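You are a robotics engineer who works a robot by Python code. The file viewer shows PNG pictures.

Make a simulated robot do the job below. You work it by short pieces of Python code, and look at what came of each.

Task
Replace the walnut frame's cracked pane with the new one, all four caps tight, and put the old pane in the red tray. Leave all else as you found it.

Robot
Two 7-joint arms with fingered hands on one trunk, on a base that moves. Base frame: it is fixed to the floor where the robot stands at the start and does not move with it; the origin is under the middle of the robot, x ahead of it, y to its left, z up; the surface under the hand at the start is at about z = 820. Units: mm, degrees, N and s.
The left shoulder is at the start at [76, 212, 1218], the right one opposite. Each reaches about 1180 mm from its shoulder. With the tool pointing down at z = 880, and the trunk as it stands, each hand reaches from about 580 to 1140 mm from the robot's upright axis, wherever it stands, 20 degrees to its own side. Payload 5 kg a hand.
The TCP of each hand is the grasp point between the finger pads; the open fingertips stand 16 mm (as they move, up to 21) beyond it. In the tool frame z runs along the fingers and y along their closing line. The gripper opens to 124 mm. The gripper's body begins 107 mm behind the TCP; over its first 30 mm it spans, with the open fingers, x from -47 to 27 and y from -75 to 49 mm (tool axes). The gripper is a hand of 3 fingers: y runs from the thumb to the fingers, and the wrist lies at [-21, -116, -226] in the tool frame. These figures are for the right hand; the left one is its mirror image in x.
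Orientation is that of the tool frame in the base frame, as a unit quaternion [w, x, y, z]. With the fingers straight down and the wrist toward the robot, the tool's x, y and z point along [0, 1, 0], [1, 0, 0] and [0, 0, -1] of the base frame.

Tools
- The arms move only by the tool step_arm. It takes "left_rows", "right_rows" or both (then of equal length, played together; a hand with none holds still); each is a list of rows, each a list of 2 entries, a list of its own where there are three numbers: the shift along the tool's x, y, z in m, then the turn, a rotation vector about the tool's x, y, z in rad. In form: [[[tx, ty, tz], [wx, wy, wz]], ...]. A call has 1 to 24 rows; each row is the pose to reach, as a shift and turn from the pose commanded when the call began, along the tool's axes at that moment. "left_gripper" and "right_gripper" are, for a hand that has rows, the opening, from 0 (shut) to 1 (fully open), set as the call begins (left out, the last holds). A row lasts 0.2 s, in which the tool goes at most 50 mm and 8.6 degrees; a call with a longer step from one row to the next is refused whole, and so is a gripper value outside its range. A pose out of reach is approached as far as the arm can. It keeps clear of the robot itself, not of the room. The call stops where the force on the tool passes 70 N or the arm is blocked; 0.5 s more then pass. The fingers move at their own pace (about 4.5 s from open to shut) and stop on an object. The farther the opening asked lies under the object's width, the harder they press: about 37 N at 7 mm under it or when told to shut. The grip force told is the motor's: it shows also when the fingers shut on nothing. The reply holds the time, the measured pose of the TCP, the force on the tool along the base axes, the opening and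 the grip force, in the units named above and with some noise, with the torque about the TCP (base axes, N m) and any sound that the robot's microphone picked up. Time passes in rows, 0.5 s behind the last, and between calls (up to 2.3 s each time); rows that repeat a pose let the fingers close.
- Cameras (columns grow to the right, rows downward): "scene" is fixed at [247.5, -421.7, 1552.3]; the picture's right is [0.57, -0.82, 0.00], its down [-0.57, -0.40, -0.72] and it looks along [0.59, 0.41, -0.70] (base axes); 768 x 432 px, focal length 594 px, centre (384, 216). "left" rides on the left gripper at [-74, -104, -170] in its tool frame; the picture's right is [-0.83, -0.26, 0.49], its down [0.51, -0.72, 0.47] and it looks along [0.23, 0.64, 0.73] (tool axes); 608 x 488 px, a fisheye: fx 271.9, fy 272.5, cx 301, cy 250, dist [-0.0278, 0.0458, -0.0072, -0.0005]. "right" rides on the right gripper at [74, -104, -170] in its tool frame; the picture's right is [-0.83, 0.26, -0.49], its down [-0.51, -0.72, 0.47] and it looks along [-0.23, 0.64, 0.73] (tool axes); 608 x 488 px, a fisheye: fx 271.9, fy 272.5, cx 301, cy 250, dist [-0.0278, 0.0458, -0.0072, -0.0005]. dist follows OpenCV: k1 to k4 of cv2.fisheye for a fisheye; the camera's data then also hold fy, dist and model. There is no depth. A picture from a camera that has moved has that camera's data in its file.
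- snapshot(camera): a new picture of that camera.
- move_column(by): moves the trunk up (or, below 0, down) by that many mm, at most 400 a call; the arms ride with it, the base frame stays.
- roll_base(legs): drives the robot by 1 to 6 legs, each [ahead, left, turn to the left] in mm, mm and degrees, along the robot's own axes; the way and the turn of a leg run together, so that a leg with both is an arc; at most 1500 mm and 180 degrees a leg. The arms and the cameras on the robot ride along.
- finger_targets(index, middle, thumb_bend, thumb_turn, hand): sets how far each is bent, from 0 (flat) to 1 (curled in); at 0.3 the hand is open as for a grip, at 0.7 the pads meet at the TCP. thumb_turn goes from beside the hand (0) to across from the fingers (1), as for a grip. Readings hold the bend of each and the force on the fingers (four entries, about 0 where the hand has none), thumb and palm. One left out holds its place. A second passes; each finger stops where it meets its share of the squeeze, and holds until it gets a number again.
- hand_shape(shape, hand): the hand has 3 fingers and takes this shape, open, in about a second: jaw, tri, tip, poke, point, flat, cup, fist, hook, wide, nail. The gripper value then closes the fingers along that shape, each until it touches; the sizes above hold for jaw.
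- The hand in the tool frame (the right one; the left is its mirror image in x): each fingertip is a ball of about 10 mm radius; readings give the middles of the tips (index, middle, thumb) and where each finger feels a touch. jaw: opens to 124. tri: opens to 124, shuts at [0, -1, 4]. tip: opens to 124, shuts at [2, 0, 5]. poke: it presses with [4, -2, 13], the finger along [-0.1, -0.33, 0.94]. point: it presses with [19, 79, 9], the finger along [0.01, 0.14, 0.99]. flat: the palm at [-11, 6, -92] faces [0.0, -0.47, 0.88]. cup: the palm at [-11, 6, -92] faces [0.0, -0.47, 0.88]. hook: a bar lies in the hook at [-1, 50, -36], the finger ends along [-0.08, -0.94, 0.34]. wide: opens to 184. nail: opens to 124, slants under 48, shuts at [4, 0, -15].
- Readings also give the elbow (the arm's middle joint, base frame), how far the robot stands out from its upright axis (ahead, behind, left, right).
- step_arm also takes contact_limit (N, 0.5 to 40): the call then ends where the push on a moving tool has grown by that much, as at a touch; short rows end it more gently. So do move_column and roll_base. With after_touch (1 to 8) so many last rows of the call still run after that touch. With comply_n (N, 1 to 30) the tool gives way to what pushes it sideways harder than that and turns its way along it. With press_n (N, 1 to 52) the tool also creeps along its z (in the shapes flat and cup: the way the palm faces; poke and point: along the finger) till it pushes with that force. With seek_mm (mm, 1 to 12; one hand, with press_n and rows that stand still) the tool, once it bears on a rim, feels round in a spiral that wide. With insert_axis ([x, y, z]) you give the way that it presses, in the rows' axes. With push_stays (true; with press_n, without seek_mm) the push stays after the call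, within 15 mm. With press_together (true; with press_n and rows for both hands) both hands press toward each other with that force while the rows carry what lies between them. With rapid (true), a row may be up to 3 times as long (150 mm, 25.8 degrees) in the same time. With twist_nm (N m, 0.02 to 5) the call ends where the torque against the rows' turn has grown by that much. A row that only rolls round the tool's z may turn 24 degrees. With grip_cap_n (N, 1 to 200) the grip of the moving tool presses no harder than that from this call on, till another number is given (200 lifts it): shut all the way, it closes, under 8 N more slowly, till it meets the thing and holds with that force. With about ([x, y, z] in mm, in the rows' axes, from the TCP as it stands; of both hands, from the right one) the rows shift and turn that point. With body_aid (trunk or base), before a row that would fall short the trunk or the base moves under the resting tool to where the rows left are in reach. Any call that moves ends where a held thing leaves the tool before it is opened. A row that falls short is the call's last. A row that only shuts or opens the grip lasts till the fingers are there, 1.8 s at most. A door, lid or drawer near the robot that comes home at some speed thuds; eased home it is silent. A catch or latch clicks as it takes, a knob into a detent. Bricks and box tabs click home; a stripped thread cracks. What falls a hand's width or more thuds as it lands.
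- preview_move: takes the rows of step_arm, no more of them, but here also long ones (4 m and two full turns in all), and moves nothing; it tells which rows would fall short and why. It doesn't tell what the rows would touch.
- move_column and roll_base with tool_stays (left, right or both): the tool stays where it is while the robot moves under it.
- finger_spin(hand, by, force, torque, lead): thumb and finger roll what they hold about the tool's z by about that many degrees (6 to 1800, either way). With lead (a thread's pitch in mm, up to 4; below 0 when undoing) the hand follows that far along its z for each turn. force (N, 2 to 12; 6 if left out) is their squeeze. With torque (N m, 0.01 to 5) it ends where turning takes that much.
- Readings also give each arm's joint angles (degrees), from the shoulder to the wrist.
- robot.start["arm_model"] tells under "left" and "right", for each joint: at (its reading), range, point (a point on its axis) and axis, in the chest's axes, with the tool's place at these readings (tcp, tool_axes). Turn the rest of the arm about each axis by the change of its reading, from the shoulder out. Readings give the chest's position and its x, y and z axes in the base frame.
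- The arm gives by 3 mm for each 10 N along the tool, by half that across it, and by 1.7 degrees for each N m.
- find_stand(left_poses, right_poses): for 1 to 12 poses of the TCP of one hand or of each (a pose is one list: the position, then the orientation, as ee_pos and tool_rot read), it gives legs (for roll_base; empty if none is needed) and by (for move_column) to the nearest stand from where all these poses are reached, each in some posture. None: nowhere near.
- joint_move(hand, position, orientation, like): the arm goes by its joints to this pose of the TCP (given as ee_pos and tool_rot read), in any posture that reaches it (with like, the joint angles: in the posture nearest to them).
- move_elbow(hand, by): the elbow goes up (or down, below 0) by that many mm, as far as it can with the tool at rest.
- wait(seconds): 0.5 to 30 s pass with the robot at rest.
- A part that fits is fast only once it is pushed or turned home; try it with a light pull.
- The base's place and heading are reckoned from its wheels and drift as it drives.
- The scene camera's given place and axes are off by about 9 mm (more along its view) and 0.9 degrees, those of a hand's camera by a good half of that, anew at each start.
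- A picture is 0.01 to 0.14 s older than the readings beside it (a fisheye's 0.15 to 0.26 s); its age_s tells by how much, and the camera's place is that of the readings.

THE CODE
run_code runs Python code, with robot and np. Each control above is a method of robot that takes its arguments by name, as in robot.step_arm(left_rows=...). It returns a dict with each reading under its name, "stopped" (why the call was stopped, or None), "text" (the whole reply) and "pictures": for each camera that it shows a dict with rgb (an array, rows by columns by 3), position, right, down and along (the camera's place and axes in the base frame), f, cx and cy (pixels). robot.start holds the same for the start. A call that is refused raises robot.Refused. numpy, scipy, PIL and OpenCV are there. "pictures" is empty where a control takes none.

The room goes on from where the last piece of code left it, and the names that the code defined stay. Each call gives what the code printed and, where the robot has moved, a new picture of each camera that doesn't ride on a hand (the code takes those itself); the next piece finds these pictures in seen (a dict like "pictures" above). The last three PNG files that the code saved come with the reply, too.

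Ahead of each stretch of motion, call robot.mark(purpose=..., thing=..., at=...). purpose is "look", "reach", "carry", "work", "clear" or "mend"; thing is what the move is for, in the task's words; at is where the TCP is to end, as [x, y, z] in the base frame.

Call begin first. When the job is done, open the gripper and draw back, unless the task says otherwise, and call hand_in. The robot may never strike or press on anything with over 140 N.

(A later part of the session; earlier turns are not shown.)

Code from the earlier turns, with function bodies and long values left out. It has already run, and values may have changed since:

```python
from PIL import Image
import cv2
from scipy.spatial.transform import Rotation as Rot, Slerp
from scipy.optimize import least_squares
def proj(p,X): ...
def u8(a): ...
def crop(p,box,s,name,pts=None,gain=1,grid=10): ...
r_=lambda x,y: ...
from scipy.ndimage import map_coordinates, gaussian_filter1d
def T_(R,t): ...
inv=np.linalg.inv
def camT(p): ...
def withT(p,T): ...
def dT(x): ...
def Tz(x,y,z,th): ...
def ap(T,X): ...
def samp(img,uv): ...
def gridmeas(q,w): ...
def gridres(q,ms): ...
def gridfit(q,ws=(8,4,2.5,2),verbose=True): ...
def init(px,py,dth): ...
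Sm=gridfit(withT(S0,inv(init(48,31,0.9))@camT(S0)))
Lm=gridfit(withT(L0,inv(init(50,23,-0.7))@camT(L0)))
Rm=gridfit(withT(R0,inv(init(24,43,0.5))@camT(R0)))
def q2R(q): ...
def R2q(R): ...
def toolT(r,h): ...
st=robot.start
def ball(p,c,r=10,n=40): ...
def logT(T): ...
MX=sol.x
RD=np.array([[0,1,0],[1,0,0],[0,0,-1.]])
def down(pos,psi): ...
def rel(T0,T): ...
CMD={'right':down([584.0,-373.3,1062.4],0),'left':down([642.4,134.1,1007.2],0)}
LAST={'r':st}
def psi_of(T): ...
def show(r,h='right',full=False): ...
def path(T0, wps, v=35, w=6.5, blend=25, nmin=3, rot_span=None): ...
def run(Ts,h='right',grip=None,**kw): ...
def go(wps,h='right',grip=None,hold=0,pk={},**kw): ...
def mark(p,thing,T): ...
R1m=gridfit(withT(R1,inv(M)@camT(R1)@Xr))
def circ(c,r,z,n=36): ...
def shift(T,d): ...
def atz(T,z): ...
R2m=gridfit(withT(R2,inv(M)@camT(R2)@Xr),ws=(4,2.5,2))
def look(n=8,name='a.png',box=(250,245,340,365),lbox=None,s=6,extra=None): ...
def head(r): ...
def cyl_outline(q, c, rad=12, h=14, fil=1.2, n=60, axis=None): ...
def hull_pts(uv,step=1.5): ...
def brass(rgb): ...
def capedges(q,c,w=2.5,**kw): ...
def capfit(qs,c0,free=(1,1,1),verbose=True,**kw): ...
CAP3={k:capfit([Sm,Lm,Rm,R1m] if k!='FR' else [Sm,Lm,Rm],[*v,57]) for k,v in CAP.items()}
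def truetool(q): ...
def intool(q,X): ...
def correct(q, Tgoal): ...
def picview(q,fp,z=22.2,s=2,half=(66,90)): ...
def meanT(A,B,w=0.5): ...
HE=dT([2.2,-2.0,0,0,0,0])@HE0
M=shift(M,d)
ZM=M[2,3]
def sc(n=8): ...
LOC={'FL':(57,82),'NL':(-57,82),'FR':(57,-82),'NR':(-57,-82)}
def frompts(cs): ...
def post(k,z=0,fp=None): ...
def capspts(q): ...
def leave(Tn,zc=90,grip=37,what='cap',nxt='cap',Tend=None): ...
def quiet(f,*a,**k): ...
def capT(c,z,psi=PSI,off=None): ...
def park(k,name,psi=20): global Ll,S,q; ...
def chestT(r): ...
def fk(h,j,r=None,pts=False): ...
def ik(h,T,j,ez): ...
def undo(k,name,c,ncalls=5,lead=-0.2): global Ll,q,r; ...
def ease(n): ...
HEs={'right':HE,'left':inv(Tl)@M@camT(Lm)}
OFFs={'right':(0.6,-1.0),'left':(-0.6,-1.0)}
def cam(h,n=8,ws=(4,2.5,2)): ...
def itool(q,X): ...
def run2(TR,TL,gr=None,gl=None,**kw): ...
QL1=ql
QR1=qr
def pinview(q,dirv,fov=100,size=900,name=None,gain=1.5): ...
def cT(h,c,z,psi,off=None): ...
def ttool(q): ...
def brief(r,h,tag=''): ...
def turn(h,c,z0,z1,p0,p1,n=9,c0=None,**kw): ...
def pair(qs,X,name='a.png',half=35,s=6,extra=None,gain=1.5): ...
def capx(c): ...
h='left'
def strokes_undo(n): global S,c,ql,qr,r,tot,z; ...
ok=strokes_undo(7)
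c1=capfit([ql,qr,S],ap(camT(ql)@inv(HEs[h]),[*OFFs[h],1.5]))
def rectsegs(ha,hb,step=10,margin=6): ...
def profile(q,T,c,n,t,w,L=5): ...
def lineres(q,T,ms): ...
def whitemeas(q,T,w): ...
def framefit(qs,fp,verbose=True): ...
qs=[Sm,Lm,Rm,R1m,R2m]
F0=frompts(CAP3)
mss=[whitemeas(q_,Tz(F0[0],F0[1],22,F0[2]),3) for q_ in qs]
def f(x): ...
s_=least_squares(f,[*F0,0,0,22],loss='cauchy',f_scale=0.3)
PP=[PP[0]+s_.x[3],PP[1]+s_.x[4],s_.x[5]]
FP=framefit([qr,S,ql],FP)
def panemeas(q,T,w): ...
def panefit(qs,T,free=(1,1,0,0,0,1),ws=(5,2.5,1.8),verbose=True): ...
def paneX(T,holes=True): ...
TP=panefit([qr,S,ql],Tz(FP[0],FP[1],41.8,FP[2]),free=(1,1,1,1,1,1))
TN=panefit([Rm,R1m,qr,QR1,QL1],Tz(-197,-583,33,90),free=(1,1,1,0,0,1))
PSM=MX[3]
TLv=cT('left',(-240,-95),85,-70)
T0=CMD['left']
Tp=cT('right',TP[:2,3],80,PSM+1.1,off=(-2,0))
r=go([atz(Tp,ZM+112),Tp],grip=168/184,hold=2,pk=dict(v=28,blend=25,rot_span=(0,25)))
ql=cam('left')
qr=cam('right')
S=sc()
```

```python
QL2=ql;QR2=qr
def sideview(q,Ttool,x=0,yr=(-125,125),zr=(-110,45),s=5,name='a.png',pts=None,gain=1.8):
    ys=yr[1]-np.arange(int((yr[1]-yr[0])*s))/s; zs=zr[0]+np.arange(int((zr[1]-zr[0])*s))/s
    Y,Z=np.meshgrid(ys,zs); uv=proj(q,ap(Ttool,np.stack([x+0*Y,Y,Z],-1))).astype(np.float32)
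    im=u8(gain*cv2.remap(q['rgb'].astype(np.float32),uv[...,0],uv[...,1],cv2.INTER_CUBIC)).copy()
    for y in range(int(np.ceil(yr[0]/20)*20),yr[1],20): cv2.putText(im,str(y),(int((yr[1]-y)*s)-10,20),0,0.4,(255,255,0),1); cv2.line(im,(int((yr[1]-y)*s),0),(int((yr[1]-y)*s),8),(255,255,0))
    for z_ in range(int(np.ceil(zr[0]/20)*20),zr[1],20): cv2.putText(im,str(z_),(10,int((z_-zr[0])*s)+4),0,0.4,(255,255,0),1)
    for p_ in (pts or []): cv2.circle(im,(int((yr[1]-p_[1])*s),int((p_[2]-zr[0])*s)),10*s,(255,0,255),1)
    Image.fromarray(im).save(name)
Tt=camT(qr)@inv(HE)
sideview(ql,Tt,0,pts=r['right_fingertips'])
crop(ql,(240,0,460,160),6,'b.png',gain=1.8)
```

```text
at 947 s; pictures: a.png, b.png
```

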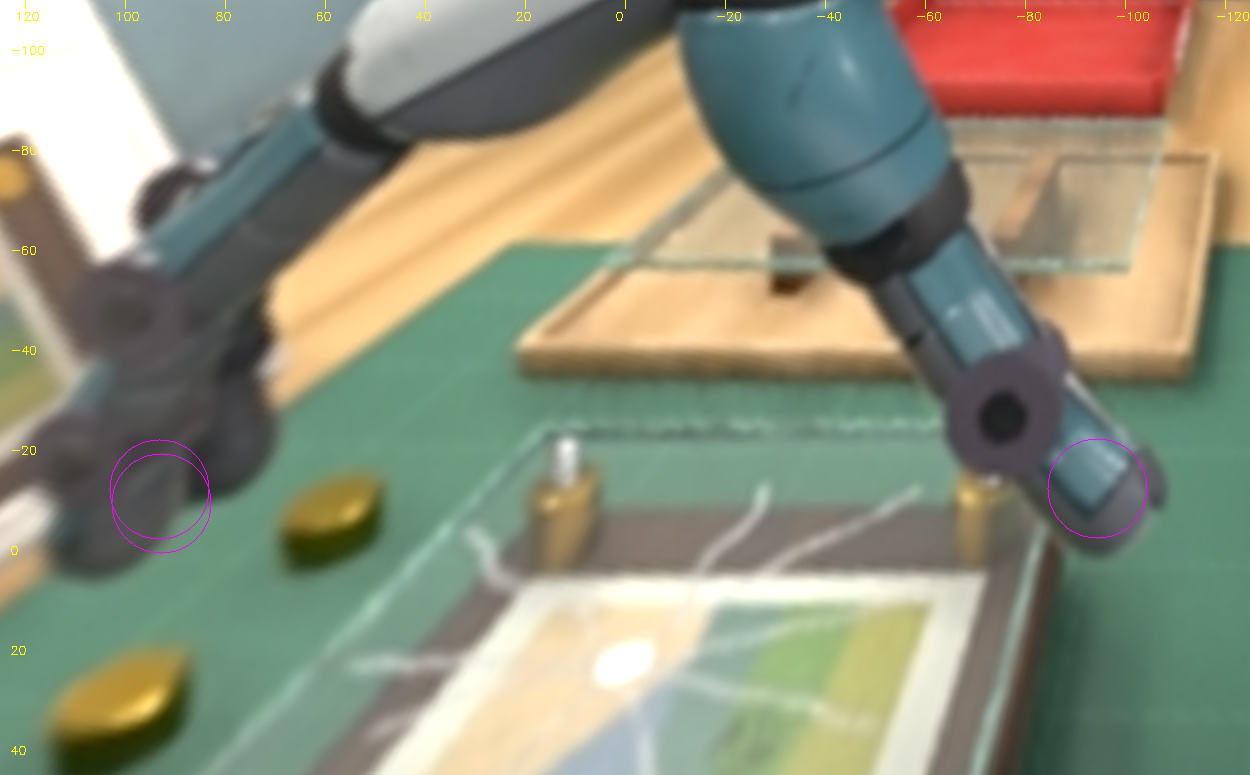

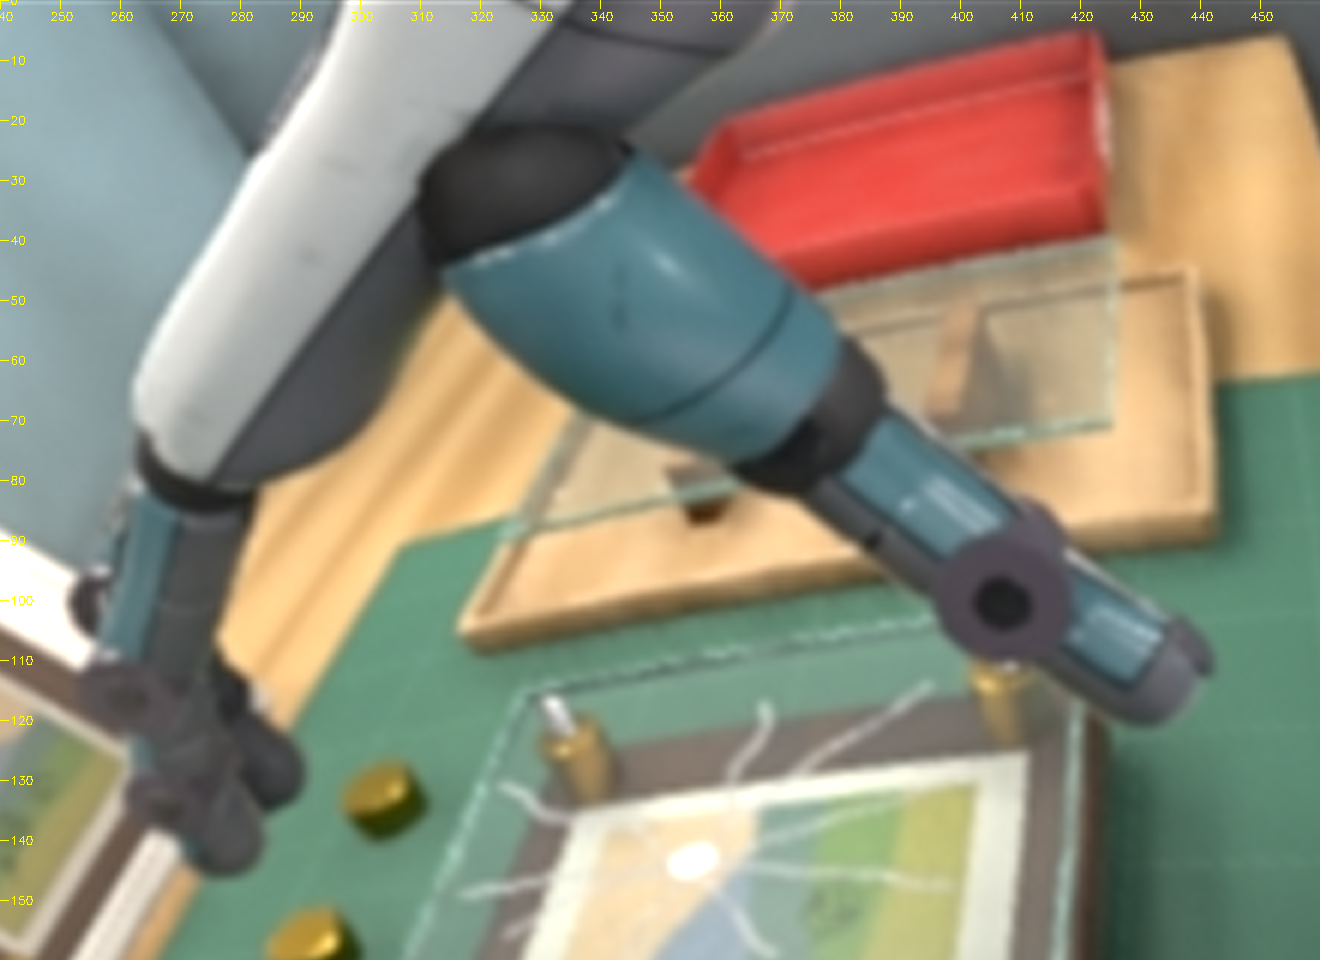

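```python
TL_0=camT(Lm)@inv(HEs['left'])
sideview(Sm,TL_0,0,pts=[st['left_fingertips'][2]],yr=(-125,0),name='t1.png')
sideview(Sm,TL_0,-9,pts=[st['left_fingertips'][0]],yr=(0,125),name='t2.png')
Image.fromarray(np.hstack([np.array(Image.open('t2.png')),np.array(Image.open('t1.png'))])).save('a.png')
sideview(ql,Tt,0,pts=[r['right_fingertips'][2]],yr=(-125,0),name='t1.png')
sideview(ql,Tt,10,pts=[r['right_fingertips'][0]],yr=(0,125),name='t2.png')
b=np.hstack([np.array(Image.open('t2.png')),np.array(Image.open('t1.png'))])
Image.open('a.png').copy().save('a.png'); Image.fromarray(b).save('b.png')
sideview(qr,camT(ql)@inv(HEs['left']),0,pts=r['left_fingertips'],name='c.png')
```

```text
at 947 s; pictures: a.png, b.png, c.png
```

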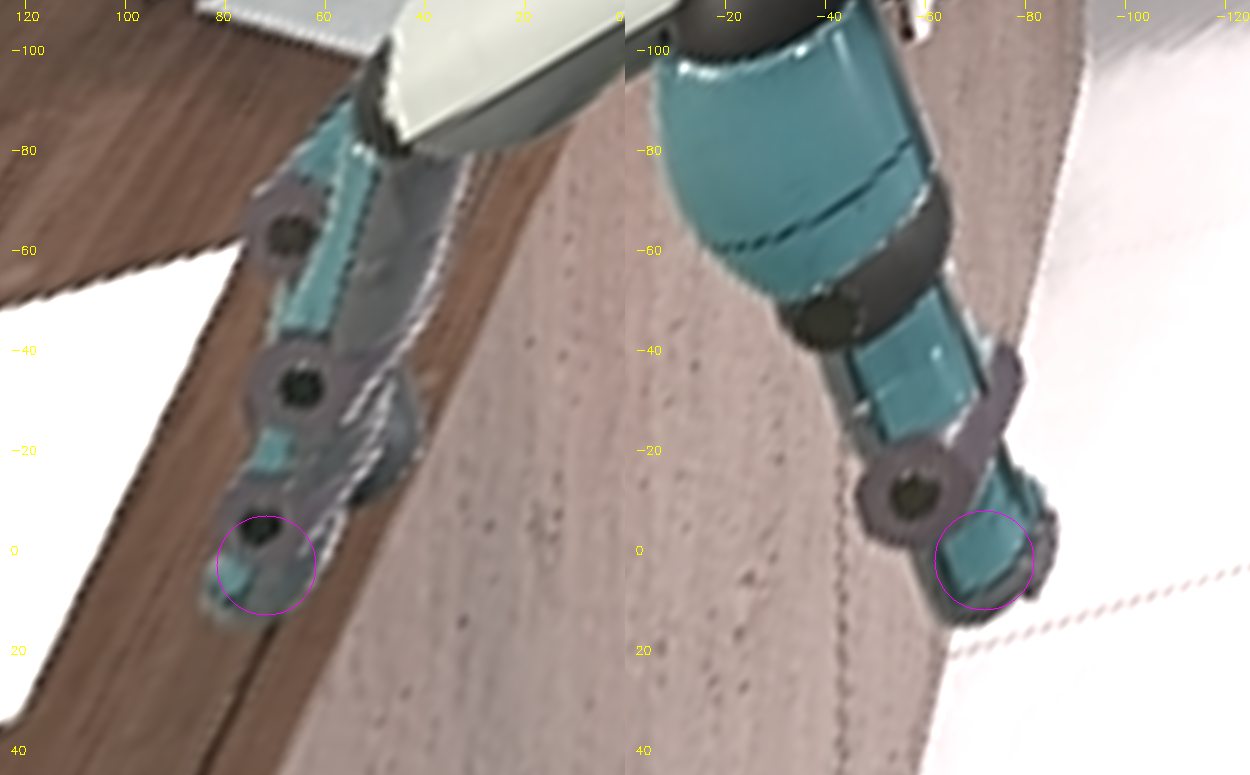

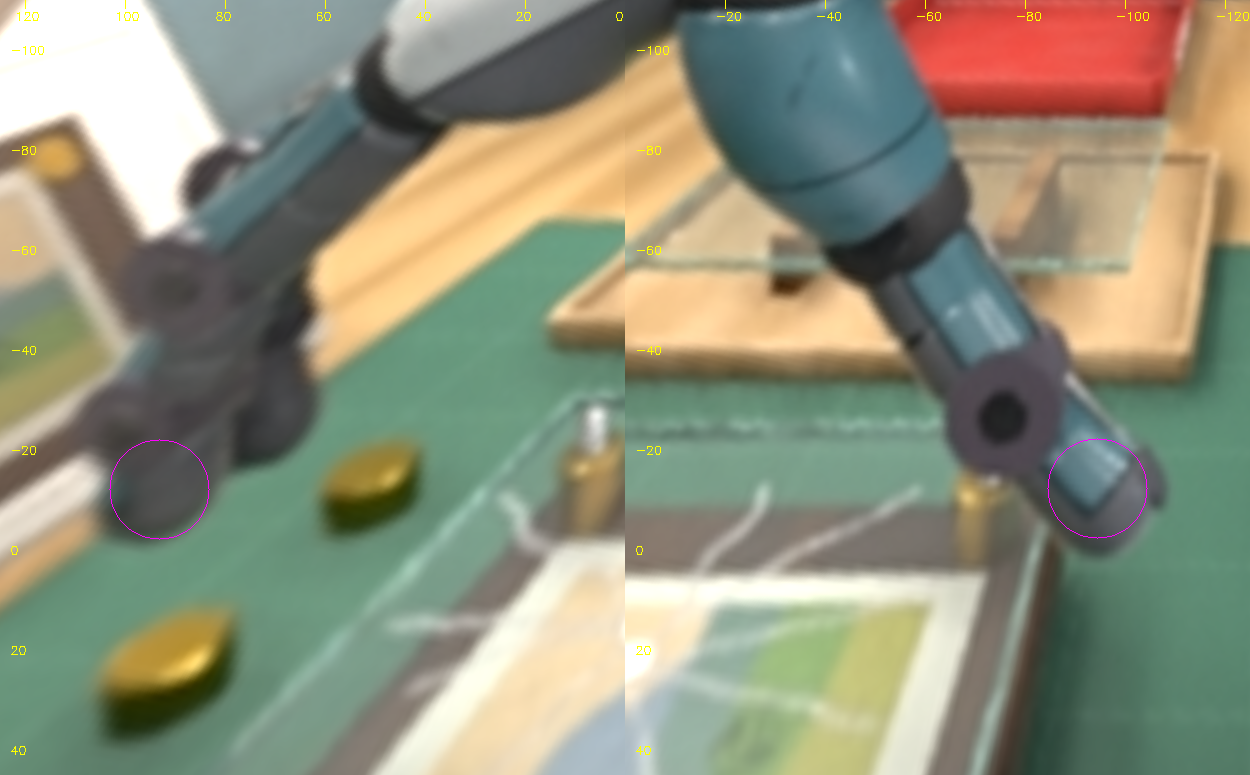

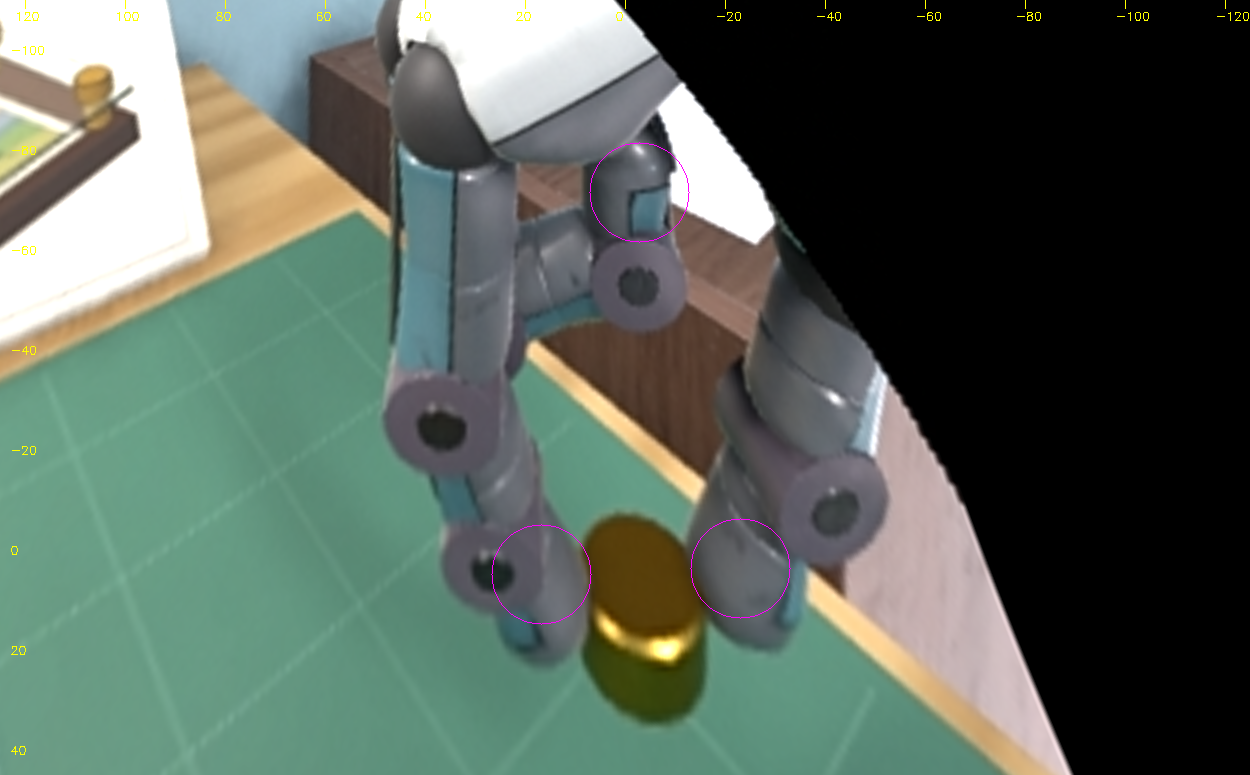

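```python
def corr(q,Tgoal): return CMD[q['h']]@inv(ttool(q))@Tgoal
Tg=corr(qr,cT('right',TP[:2,3],37.0,PSM+1.1,off=(-2,0)))
r=go([atz(Tg,ZM+55),Tg],pk=dict(v=9,blend=8))
r=run([Tg]*2,grip=130/184,grip_cap_n=5); head(r)
ql=cam('left'); qr=cam('right'); Tt=camT(qr)@inv(HE); print(logT(inv(cT('right',TP[:2,3],37.0,PSM+1.1,off=(-2,0)))@ttool(qr)))
def both_side(name='a.png'):
    Tt=camT(qr)@inv(HE); r=LAST['r']
    sideview(ql,Tt,0,pts=[r['right_fingertips'][2]],yr=(-125,-40),zr=(-70,30),s=7,name='t1.png')
    sideview(ql,Tt,10,pts=[r['right_fingertips'][0]],yr=(40,125),zr=(-70,30),s=7,name='t2.png')
    Image.fromarray(np.hstack([np.array(Image.open('t2.png')),np.array(Image.open('t1.png'))])).save(name)
    import os; os.remove('t1.png'); os.remove('t2.png')
both_side()
```

```text
t 949.2 stop: None | pos [678.2, -111.2, 858.7] psi -17.98 tilt [-0.23  0.12] F [-0.4, 0.3, 0.4] M [0.0, -0.01, -0.02] w 169.1 g 0.0
   tips [[8.8, 93.2, -12.1], [-16.0, 92.7, -9.4], [0.1, -94.4, -12.3]] ff [0.0, 0.1, 0.0, 0.1, 0.0, 0.0] bend [0.2, 0.2, 0.0, 1.0]
    {'left_touch': [[-1.8, 10.2, 5.1], None, [-1.6, -13.5, 3.1]], "right joints allow a turn about the tool's z of": [40.0, -70.0]}
t 950.7 stop: None | pos [679.1, -110.6, 860.1] psi -17.98 tilt [0.09 0.07] F [3.1, -1.0, 1.0] M [-0.02, -0.04, 0.02] w 148.1 g 5.2
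   tips [[9.0, 79.5, -1.2], [-15.5, 80.1, -0.2], [0.1, -86.2, -7.4]] ff [3.4, 2.3, 0.1, 0.0, 2.7, 0.1] bend [0.27, 0.27, 0.0, 1.0]
    {'left_mean force': [0.09, -0.12, -0.49], 'left_touch': [[-1.7, 10.4, 5.0], None, [-1.1, -14.3, 2.2]], 'right_mean force': [1.28, -0.31, 0.75], 'right_touch': [[9.0, 72.0, -3.2], [-14.9, 72.1, -0.1], [0.2, -77.9, -4.3]], "right joints allow a turn about the tool's z of": [40.0, -70.0]}
left_mean force: [0.09, -0.12, -0.49]
left_touch: [[-1.7, 10.4, 5.0], -, [-1.1, -14.3, 2.2]]
right_mean force: [1.28, -0.31, 0.75]
right_touch: [[9.0, 72.0, -3.2], [-14.9, 72.1, -0.1], [0.2, -77.9, -4.3]]
right joints allow a turn about the tool's z of: [40.0, -70.0]
[-0.14  2.82 -1.39  0.14  0.06 -0.34]
at 951 s; pictures: scene, a.png
```

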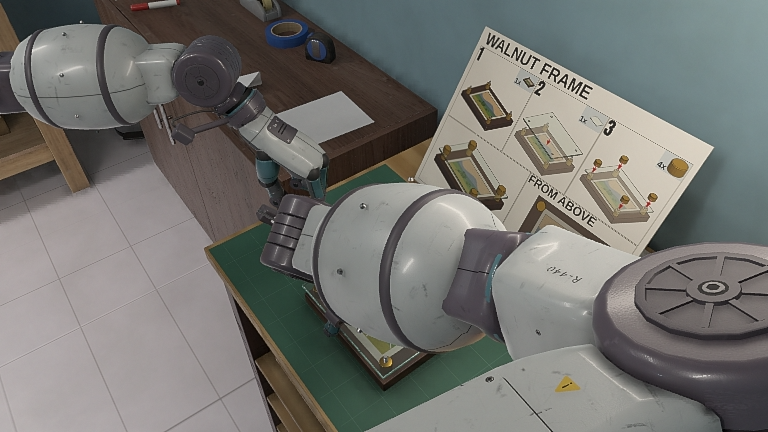

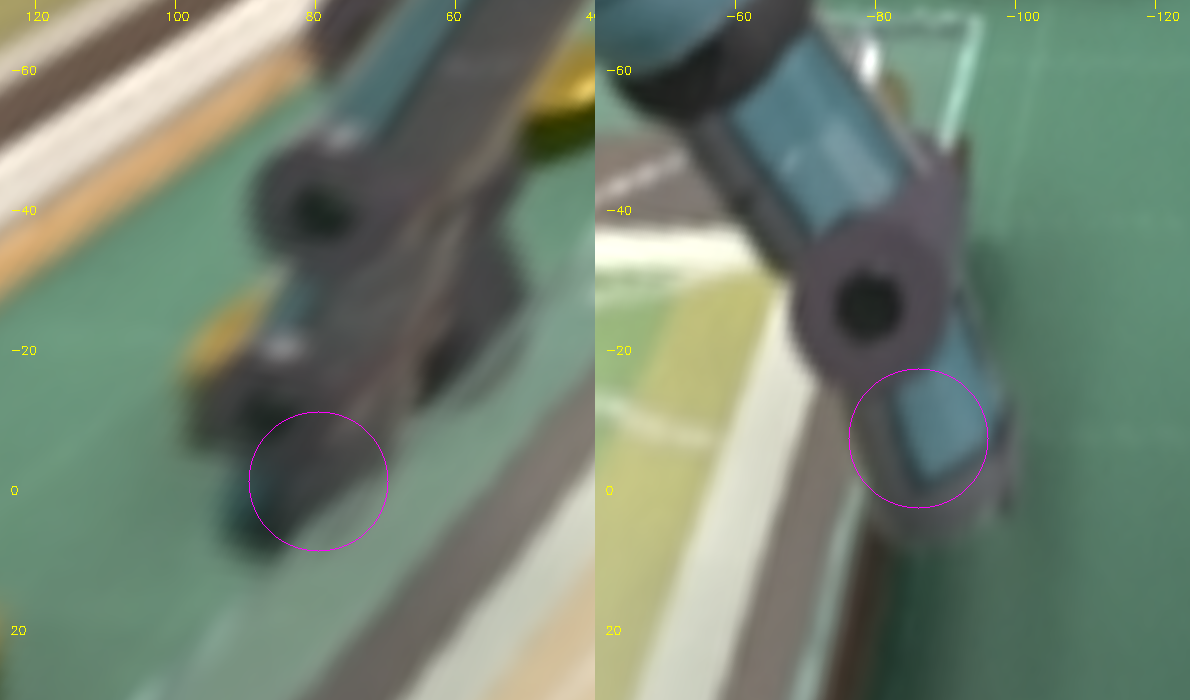

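```python
mark('carry','cracked pane',ap(M,[-190,-860,5]))
T0=CMD['right']
r=run([T0]+[shift(T0,[0,0,d]) for d in (1,2.5,4,4,4)]); head(r)
ql=cam('left'); qr=cam('right'); S=sc()
TPn=panefit([ql,qr],shift(TP,[0,0,3]),free=(1,1,1,1,1,1)); FP=framefit([ql,qr],FP)
print('in hand',logT(inv(camT(qr)@inv(HE))@TPn@T_(RD,[0,0,0])))
both_side()
crop(ql,(270,90,450,250),6,'b.png',proj(ql,paneX(TPn)),gain=1.6)
```

```text
t 952.0 stop: None | pos [679.0, -110.7, 860.9] psi -17.98 tilt [-0.13  0.19] F [2.4, -0.5, -0.4] M [0.01, 0.03, 0.06] w 147.4 g 4.5
   tips [[8.8, 79.0, -0.9], [-14.9, 79.0, 0.1], [0.1, -86.2, -7.4]] ff [3.5, 2.5, 0.0, 0.1, 2.7, 0.0] bend [0.28, 0.27, 0.0, 1.0]
    {'left_mean force': [-0.22, -0.2, -1.08], 'left_touch': [[-2.1, 10.1, 4.9], None, [-1.3, -14.2, 2.9]], 'right_mean force': [2.66, -0.85, -1.31], 'right_touch': [[9.2, 71.2, -3.2], [-14.3, 71.0, -0.7], [-0.1, -78.9, -3.1]], "right joints allow a turn about the tool's z of": [40.0, -70.0]}
left_mean force: [-0.22, -0.2, -1.08]
left_touch: [[-2.1, 10.1, 4.9], -, [-1.3, -14.2, 2.9]]
right_mean force: [2.66, -0.85, -1.31]
right_touch: [[9.2, 71.2, -3.2], [-14.3, 71.0, -0.7], [-0.1, -78.9, -3.1]]
right joints allow a turn about the tool's z of: [40.0, -70.0]
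pane [-223.12 -295.72   43.04] [-0.02  0.21  1.43] [33, 37] 0.08
frame [-222.04 -294.      1.44] [44, 29] 0.1
in hand [-2.63 -3.76 -3.52 -0.06 -0.09  0.07]
at 952 s; pictures: scene, a.png, b.png
```

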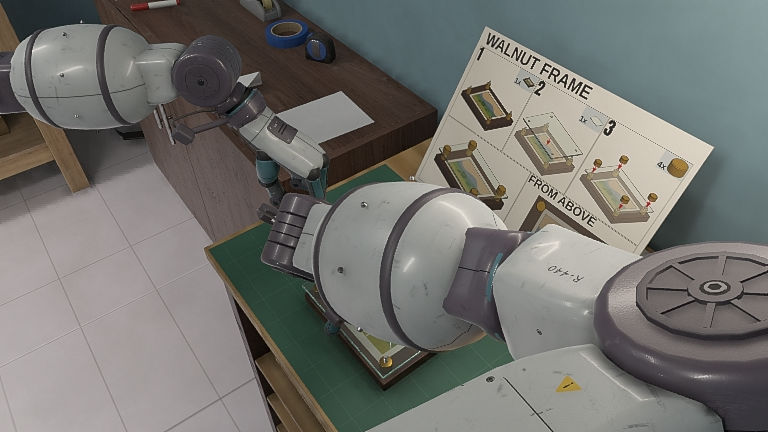

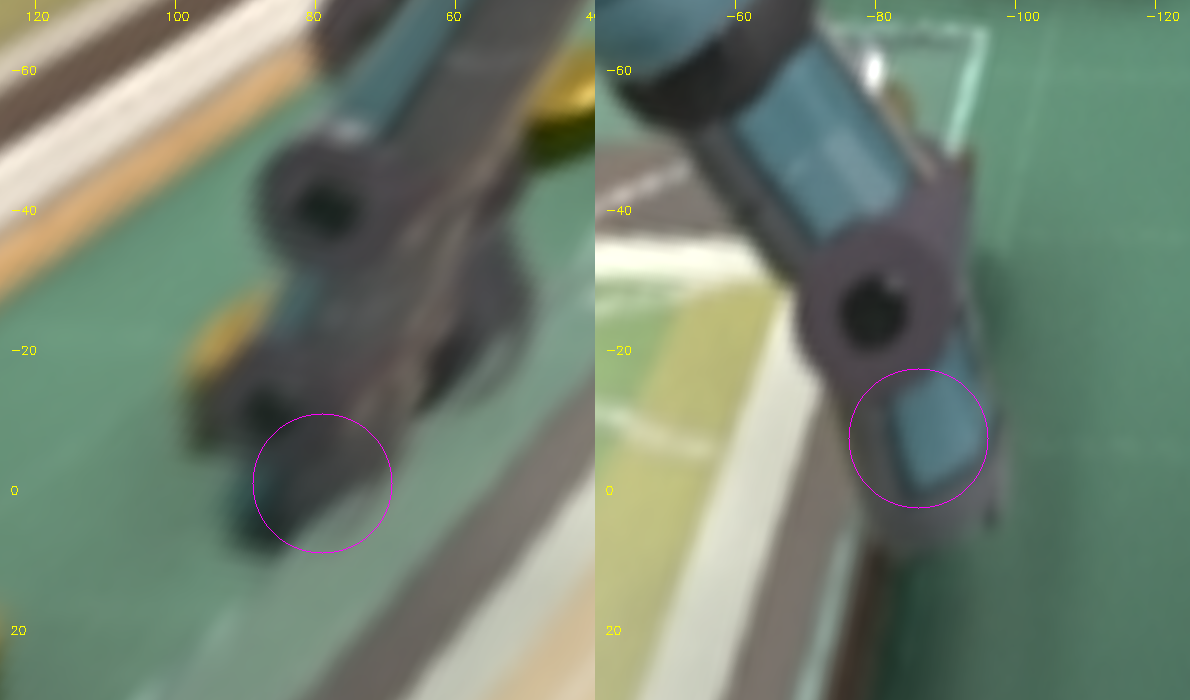

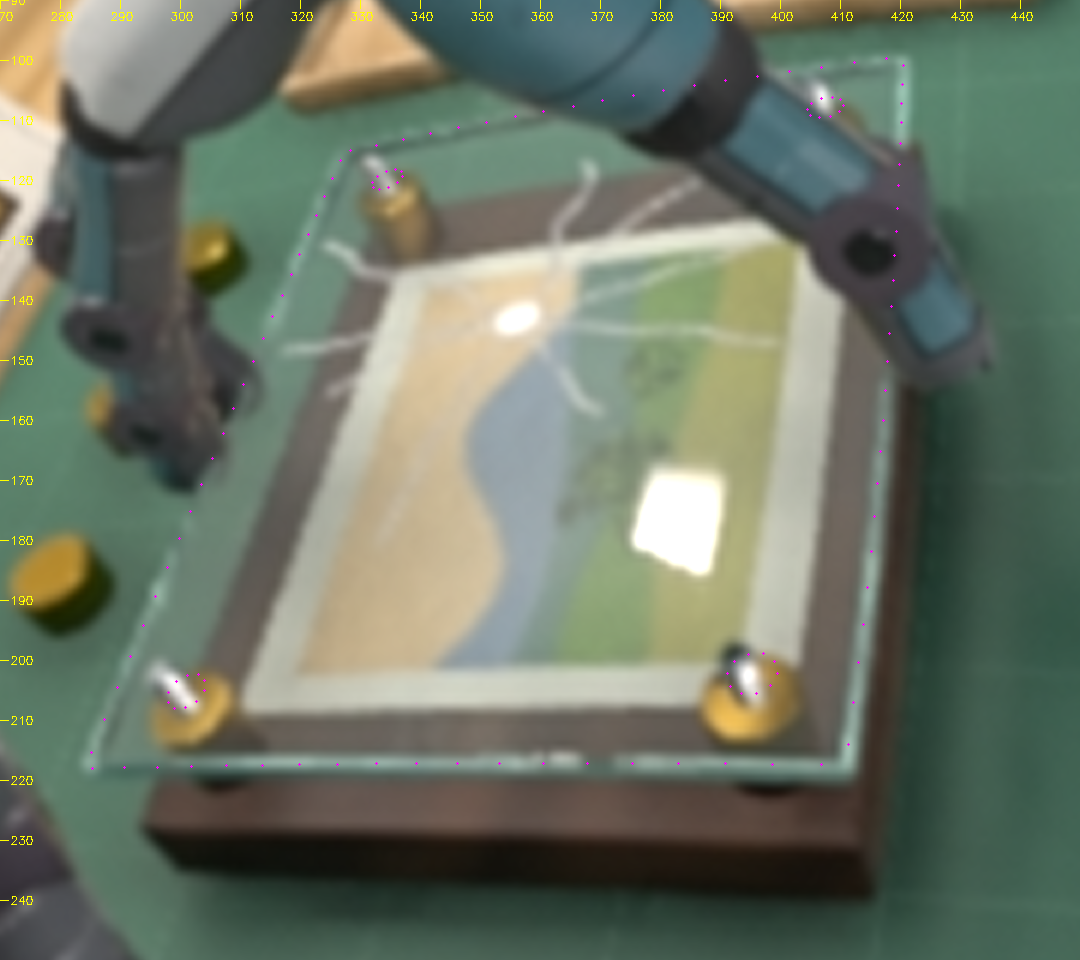

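```python
T0=CMD['right']; T1=T0@dT([0.5,0.8,0,0,0,0])
r=run([T0,T1]+[shift(T1,[0,0,d]) for d in (1,2.5,4,4,4)],grip=130/184,grip_cap_n=12); head(r)
def panelook(Tguess=None,use_left=True,name='b.png'):
    global ql,qr,TPn,INH
    qr=cam('right'); qs=[qr]
    if use_left: ql=cam('left'); qs.append(ql)
    Tt=camT(qr)@inv(HE)
    TPn=panefit(qs,Tt@INH if Tguess is None else Tguess,free=(1,1,1,1,1,1)); INH=inv(Tt)@TPn
    print('in hand',logT(INH@T_(RD,[0,0,0])))
    a=crop(qr,(130,170,410,450),3,None,proj(qr,paneX(TPn)),gain=1.3,grid=50)
    if use_left: a=np.hstack([a,crop(ql,(270,80,450,248),5,None,proj(ql,paneX(TPn)),gain=1.6,grid=50)])
    Image.fromarray(a).save(name)
INH=inv(camT(qr)@inv(HE))@TPn
panelook(); FP=framefit([ql,qr],FP); both_side()
```

```text
t 953.6 stop: None | pos [680.7, -111.4, 868.8] psi -17.98 tilt [-0.84  0.38] F [5.5, -1.8, 5.9] M [0.17, 0.57, 0.01] w 136.4 g 12.1
   tips [[9.0, 73.7, 2.2], [-15.4, 73.6, 4.1], [-0.5, -77.3, -2.0]] ff [7.8, 4.6, 0.1, 0.1, 8.9, 0.0] bend [0.3, 0.29, 0.17, 0.98]
    {'left_mean force': [-0.3, 0.18, -0.32], 'left_touch': [[-1.8, 10.0, 5.1], None, [-1.1, -13.3, 2.5]], 'right_mean force': [6.42, -2.48, 4.6], 'right_touch': [[8.6, 66.0, 0.7], [-14.7, 66.4, 3.9], [-1.0, -77.7, 7.1]], "right joints allow a turn about the tool's z of": [40.0, -70.0]}
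left_mean force: [-0.3, 0.18, -0.32]
left_touch: [[-1.8, 10.0, 5.1], -, [-1.1, -13.3, 2.5]]
right_mean force: [6.42, -2.48, 4.6]
right_touch: [[8.6, 66.0, 0.7], [-14.7, 66.4, 3.9], [-1.0, -77.7, 7.1]]
right joints allow a turn about the tool's z of: [40.0, -70.0]
pane [-225.72 -295.55   44.58] [ 0.07 -1.28  1.64] [37, 39] 0.1
in hand [-3.41 -6.99  2.25 -2.16 -0.05 -0.25]
frame [-222.36 -293.87    1.75] [42, 30] 0.24
at 954 s; pictures: scene, b.png, a.png
```

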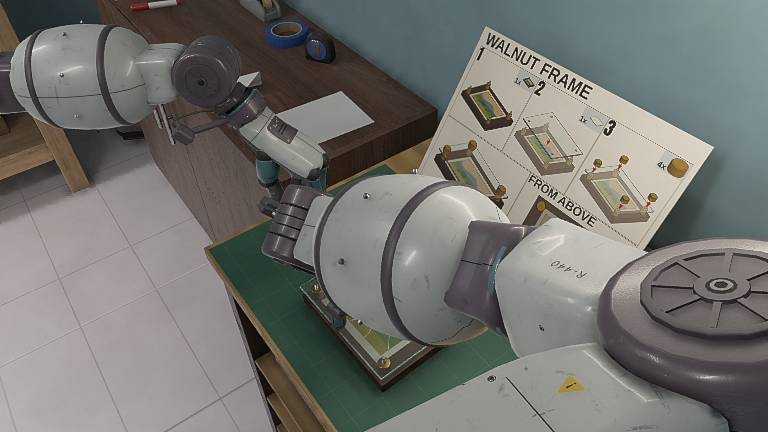

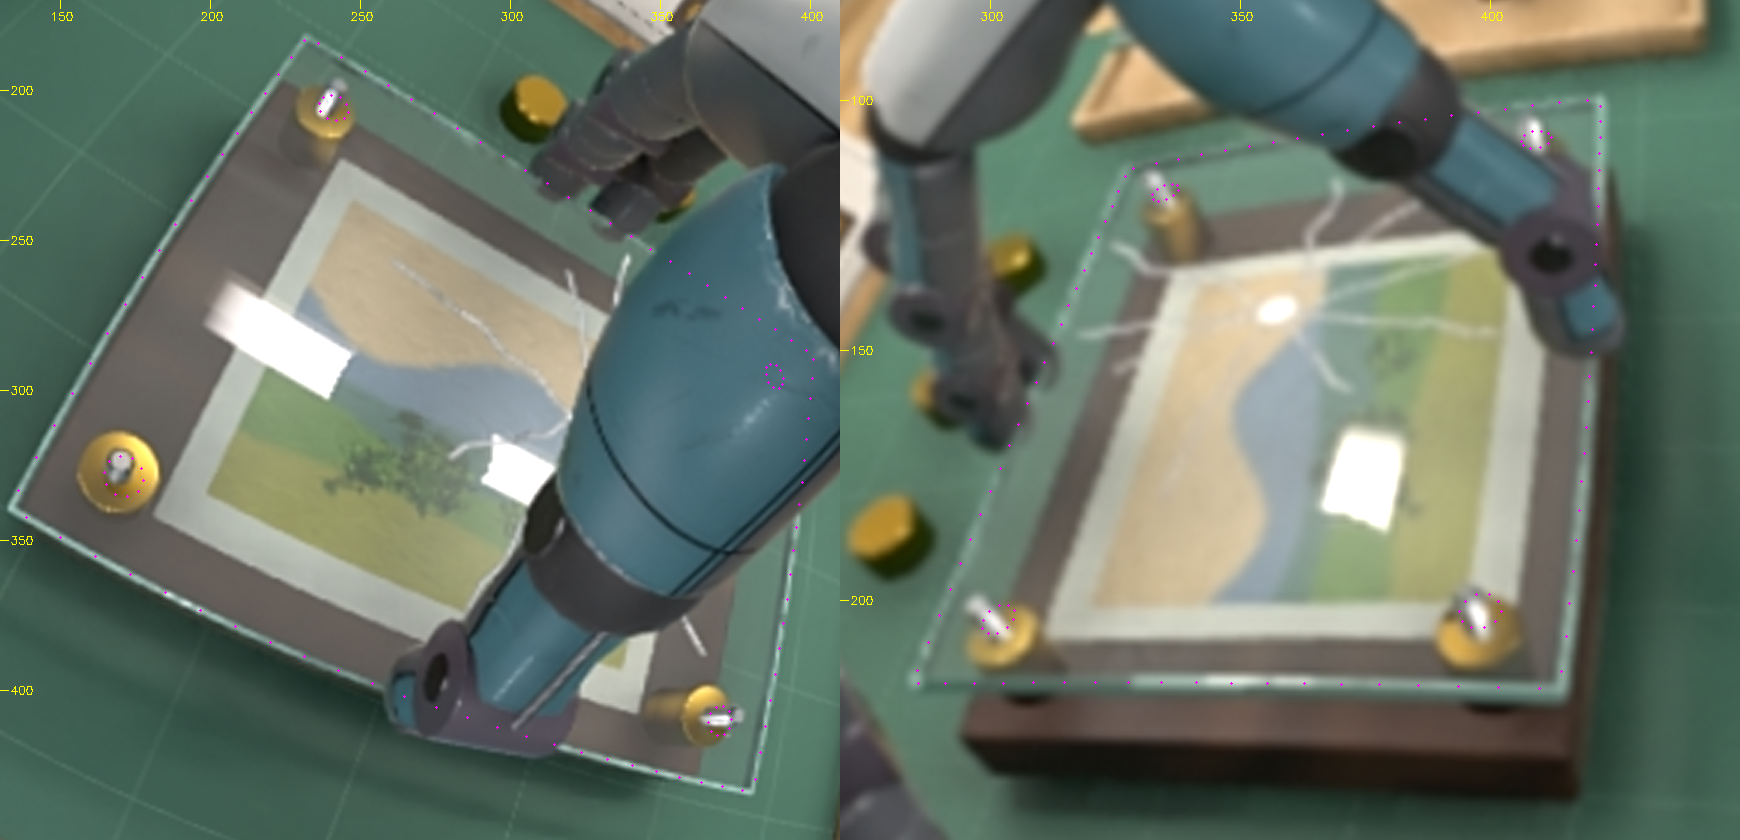

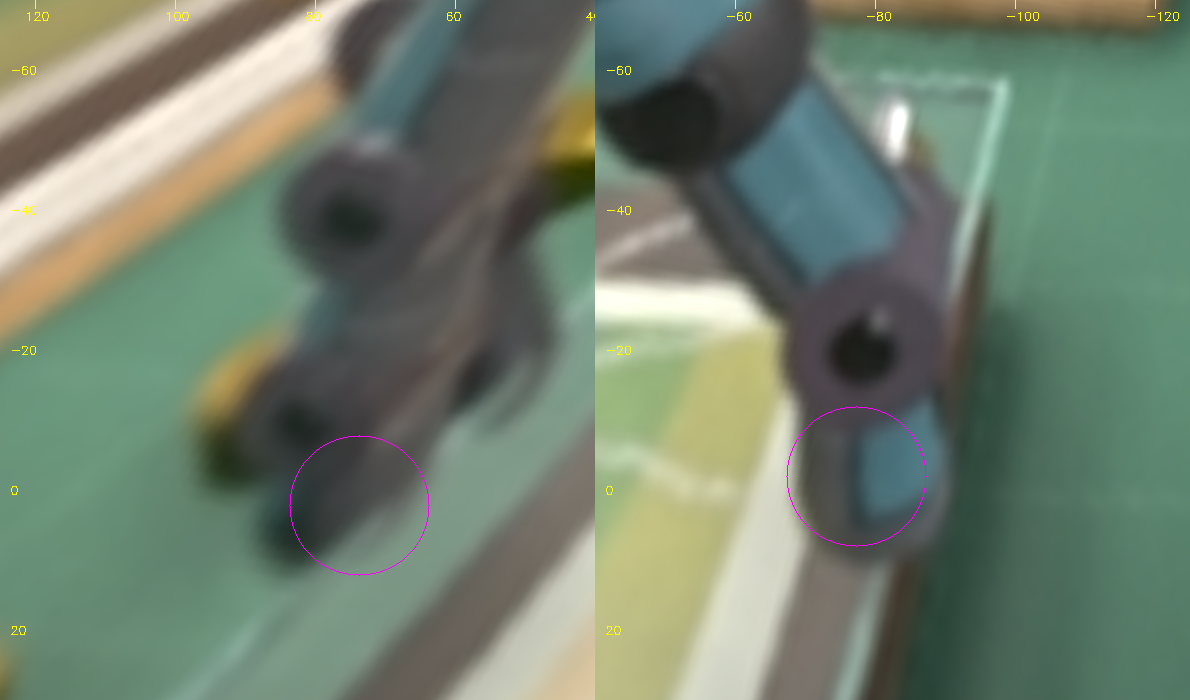

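```python
Tg=cT('right',[-223.0,-295.3],26.3,PSM+1.4,off=(-2,-1))
mark('mend','cracked pane',Tg)
T0=CMD['right']
r=run([T0]+path(T0,[Tg],v=5)+[Tg],grip=1.0)
ql=cam('left'); qr=cam('right'); TP=panefit([ql,qr],TP,free=(1,1,1,1,1,1)); FP=framefit([ql,qr],FP)
INH=inv(camT(qr)@inv(HE))@TP; print('in hand',logT(INH@T_(RD,[0,0,0])))
both_side()
```

```text
t 956.8 stop: None | pos [675.3, -112.3, 850.1] psi -17.98 tilt [-0.11  0.35] F [0.1, 0.0, -0.8] M [-0.04, 0.01, -0.01] w 183.2 g 0.1
   tips [[8.0, 101.0, -19.1], [-15.0, 101.4, -17.8], [-0.5, -102.7, -19.1]] ff [0.1, 0.0, 0.0, 0.0, 0.1, 0.0] bend [0.15, 0.16, 0.0, 1.0]
    {'left_touch': [[-1.5, 10.0, 4.6], None, [-1.1, -13.5, 3.6]], "right joints allow a turn about the tool's z of": [40.0, -70.0]}
pane [-222.46 -295.43   43.07] [ 0.03 -0.07  1.75] [14, 17] 0.06
frame [-228.16 -293.92    1.69] [42, 31] 0.08
in hand [ -1.57   0.48 -14.97  -0.41  -0.17  -0.3 ]
at 957 s; pictures: scene, a.png
```

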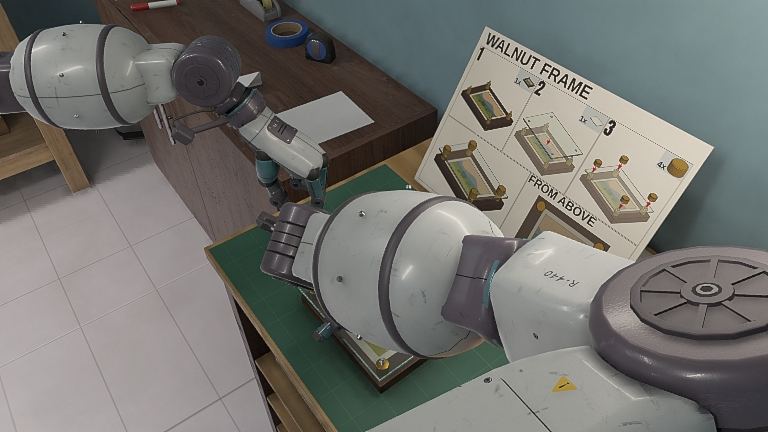

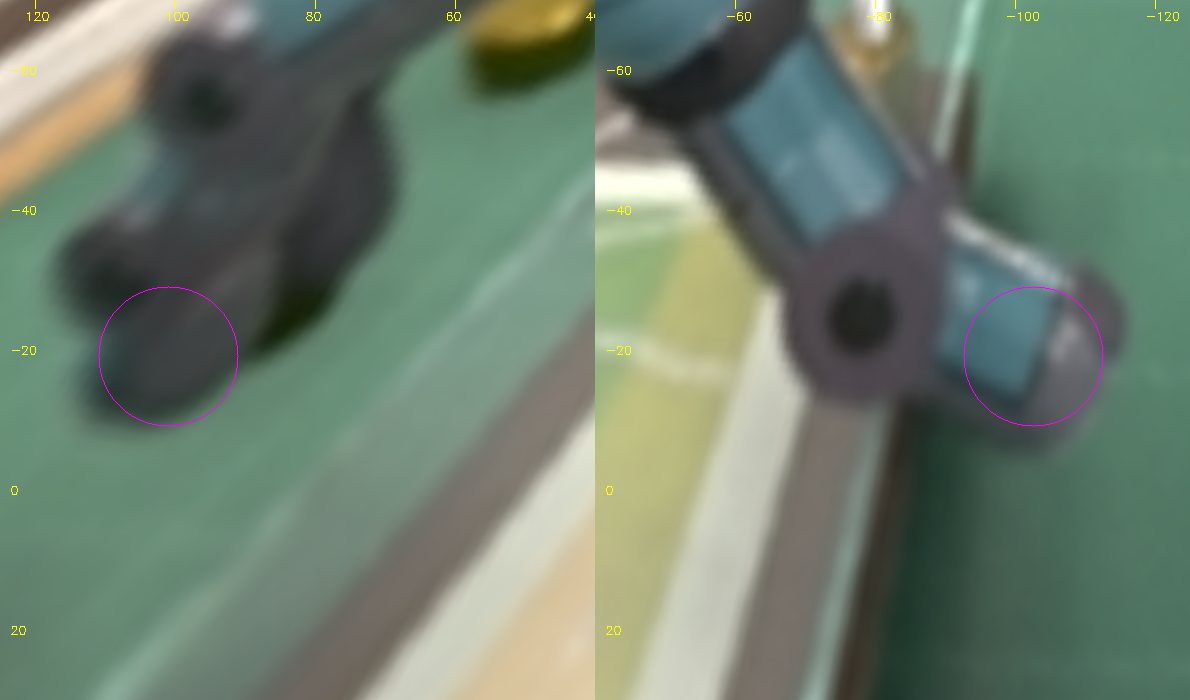

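```python
TP=panefit([ql,qr],Tz(FP[0],FP[1],43,FP[2]),free=(1,1,1,1,1,1))
def yaw(T): return np.degrees(np.arctan2(T[1,0],T[0,0]))
Tgoal=cT('right',TP[:2,3],26.0,PSM+yaw(TP),off=(-2,4))
d=Tgoal[:3,3]-ttool(qr)[:3,3]; print(d)
Tg=T_(Tgoal[:3,:3],CMD['right'][:3,3]+d)
r=go([Tg],pk=dict(v=5))
r=run([Tg]*4,grip=132/184,grip_cap_n=8); head(r)
panelook(TP); FP=framefit([ql,qr],FP); both_side()
```

```text
pane [-229.17 -295.66   42.9 ] [0.11 0.28 1.71] [36, 41] 0.11
[-9.56  3.41 -2.11]
t 957.7 stop: None | pos [667.3, -107.1, 847.1] psi -17.98 tilt [-0.11  0.35] F [0.1, -0.1, -0.3] M [-0.05, 0.02, 0.01] w 183.2 g 0.0
   tips [[8.0, 101.0, -19.1], [-15.0, 101.4, -17.8], [-0.5, -102.7, -19.1]] ff [0.1, 0.0, 0.0, 0.1, 0.1, 0.0] bend [0.15, 0.16, 0.0, 1.0]
    {'left_touch': [[-2.0, 9.5, 4.3], None, [-0.9, -14.6, 2.5]], "right joints allow a turn about the tool's z of": [40.0, -70.0]}
t 960.1 stop: None | pos [668.9, -107.7, 847.7] psi -17.82 tilt [0.51 0.08] F [6.5, -1.8, 3.8] M [-0.01, -0.17, -0.04] w 149.6 g 8.0
   tips [[7.8, 84.6, -3.7], [-15.3, 80.7, -3.0], [0.1, -85.3, -6.0]] ff [7.8, 1.4, 0.0, 0.0, 2.0, 0.0] bend [0.24, 0.26, 0.0, 1.0]
    {'left_mean force': [0.02, -0.11, -0.4], 'left_touch': [[-2.5, 9.7, 5.3], None, [-0.6, -13.6, 2.7]], 'right_mean force': [3.23, -1.22, 2.06], 'right_touch': [[9.1, 75.5, -15.0], [-14.7, 76.0, -10.1], [-0.7, -73.3, -16.0]], "right joints allow a turn about the tool's z of": [40.0, -70.0]}
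left_mean force: [0.02, -0.11, -0.4]
left_touch: [[-2.5, 9.7, 5.3], -, [-0.6, -13.6, 2.7]]
right_mean force: [3.23, -1.22, 2.06]
right_touch: [[9.1, 75.5, -15.0], [-14.7, 76.0, -10.1], [-0.7, -73.3, -16.0]]
right joints allow a turn about the tool's z of: [40.0, -70.0]
pane [-229.19 -295.67   42.93] [0.04 0.11 1.72] [37, 35] 0.06
in hand [ -2.2    0.66 -16.02   0.43  -0.33   0.03]
frame [-228.2  -293.88    1.7 ] [44, 28] 0.09
at 960 s; pictures: scene, b.png, a.png
```

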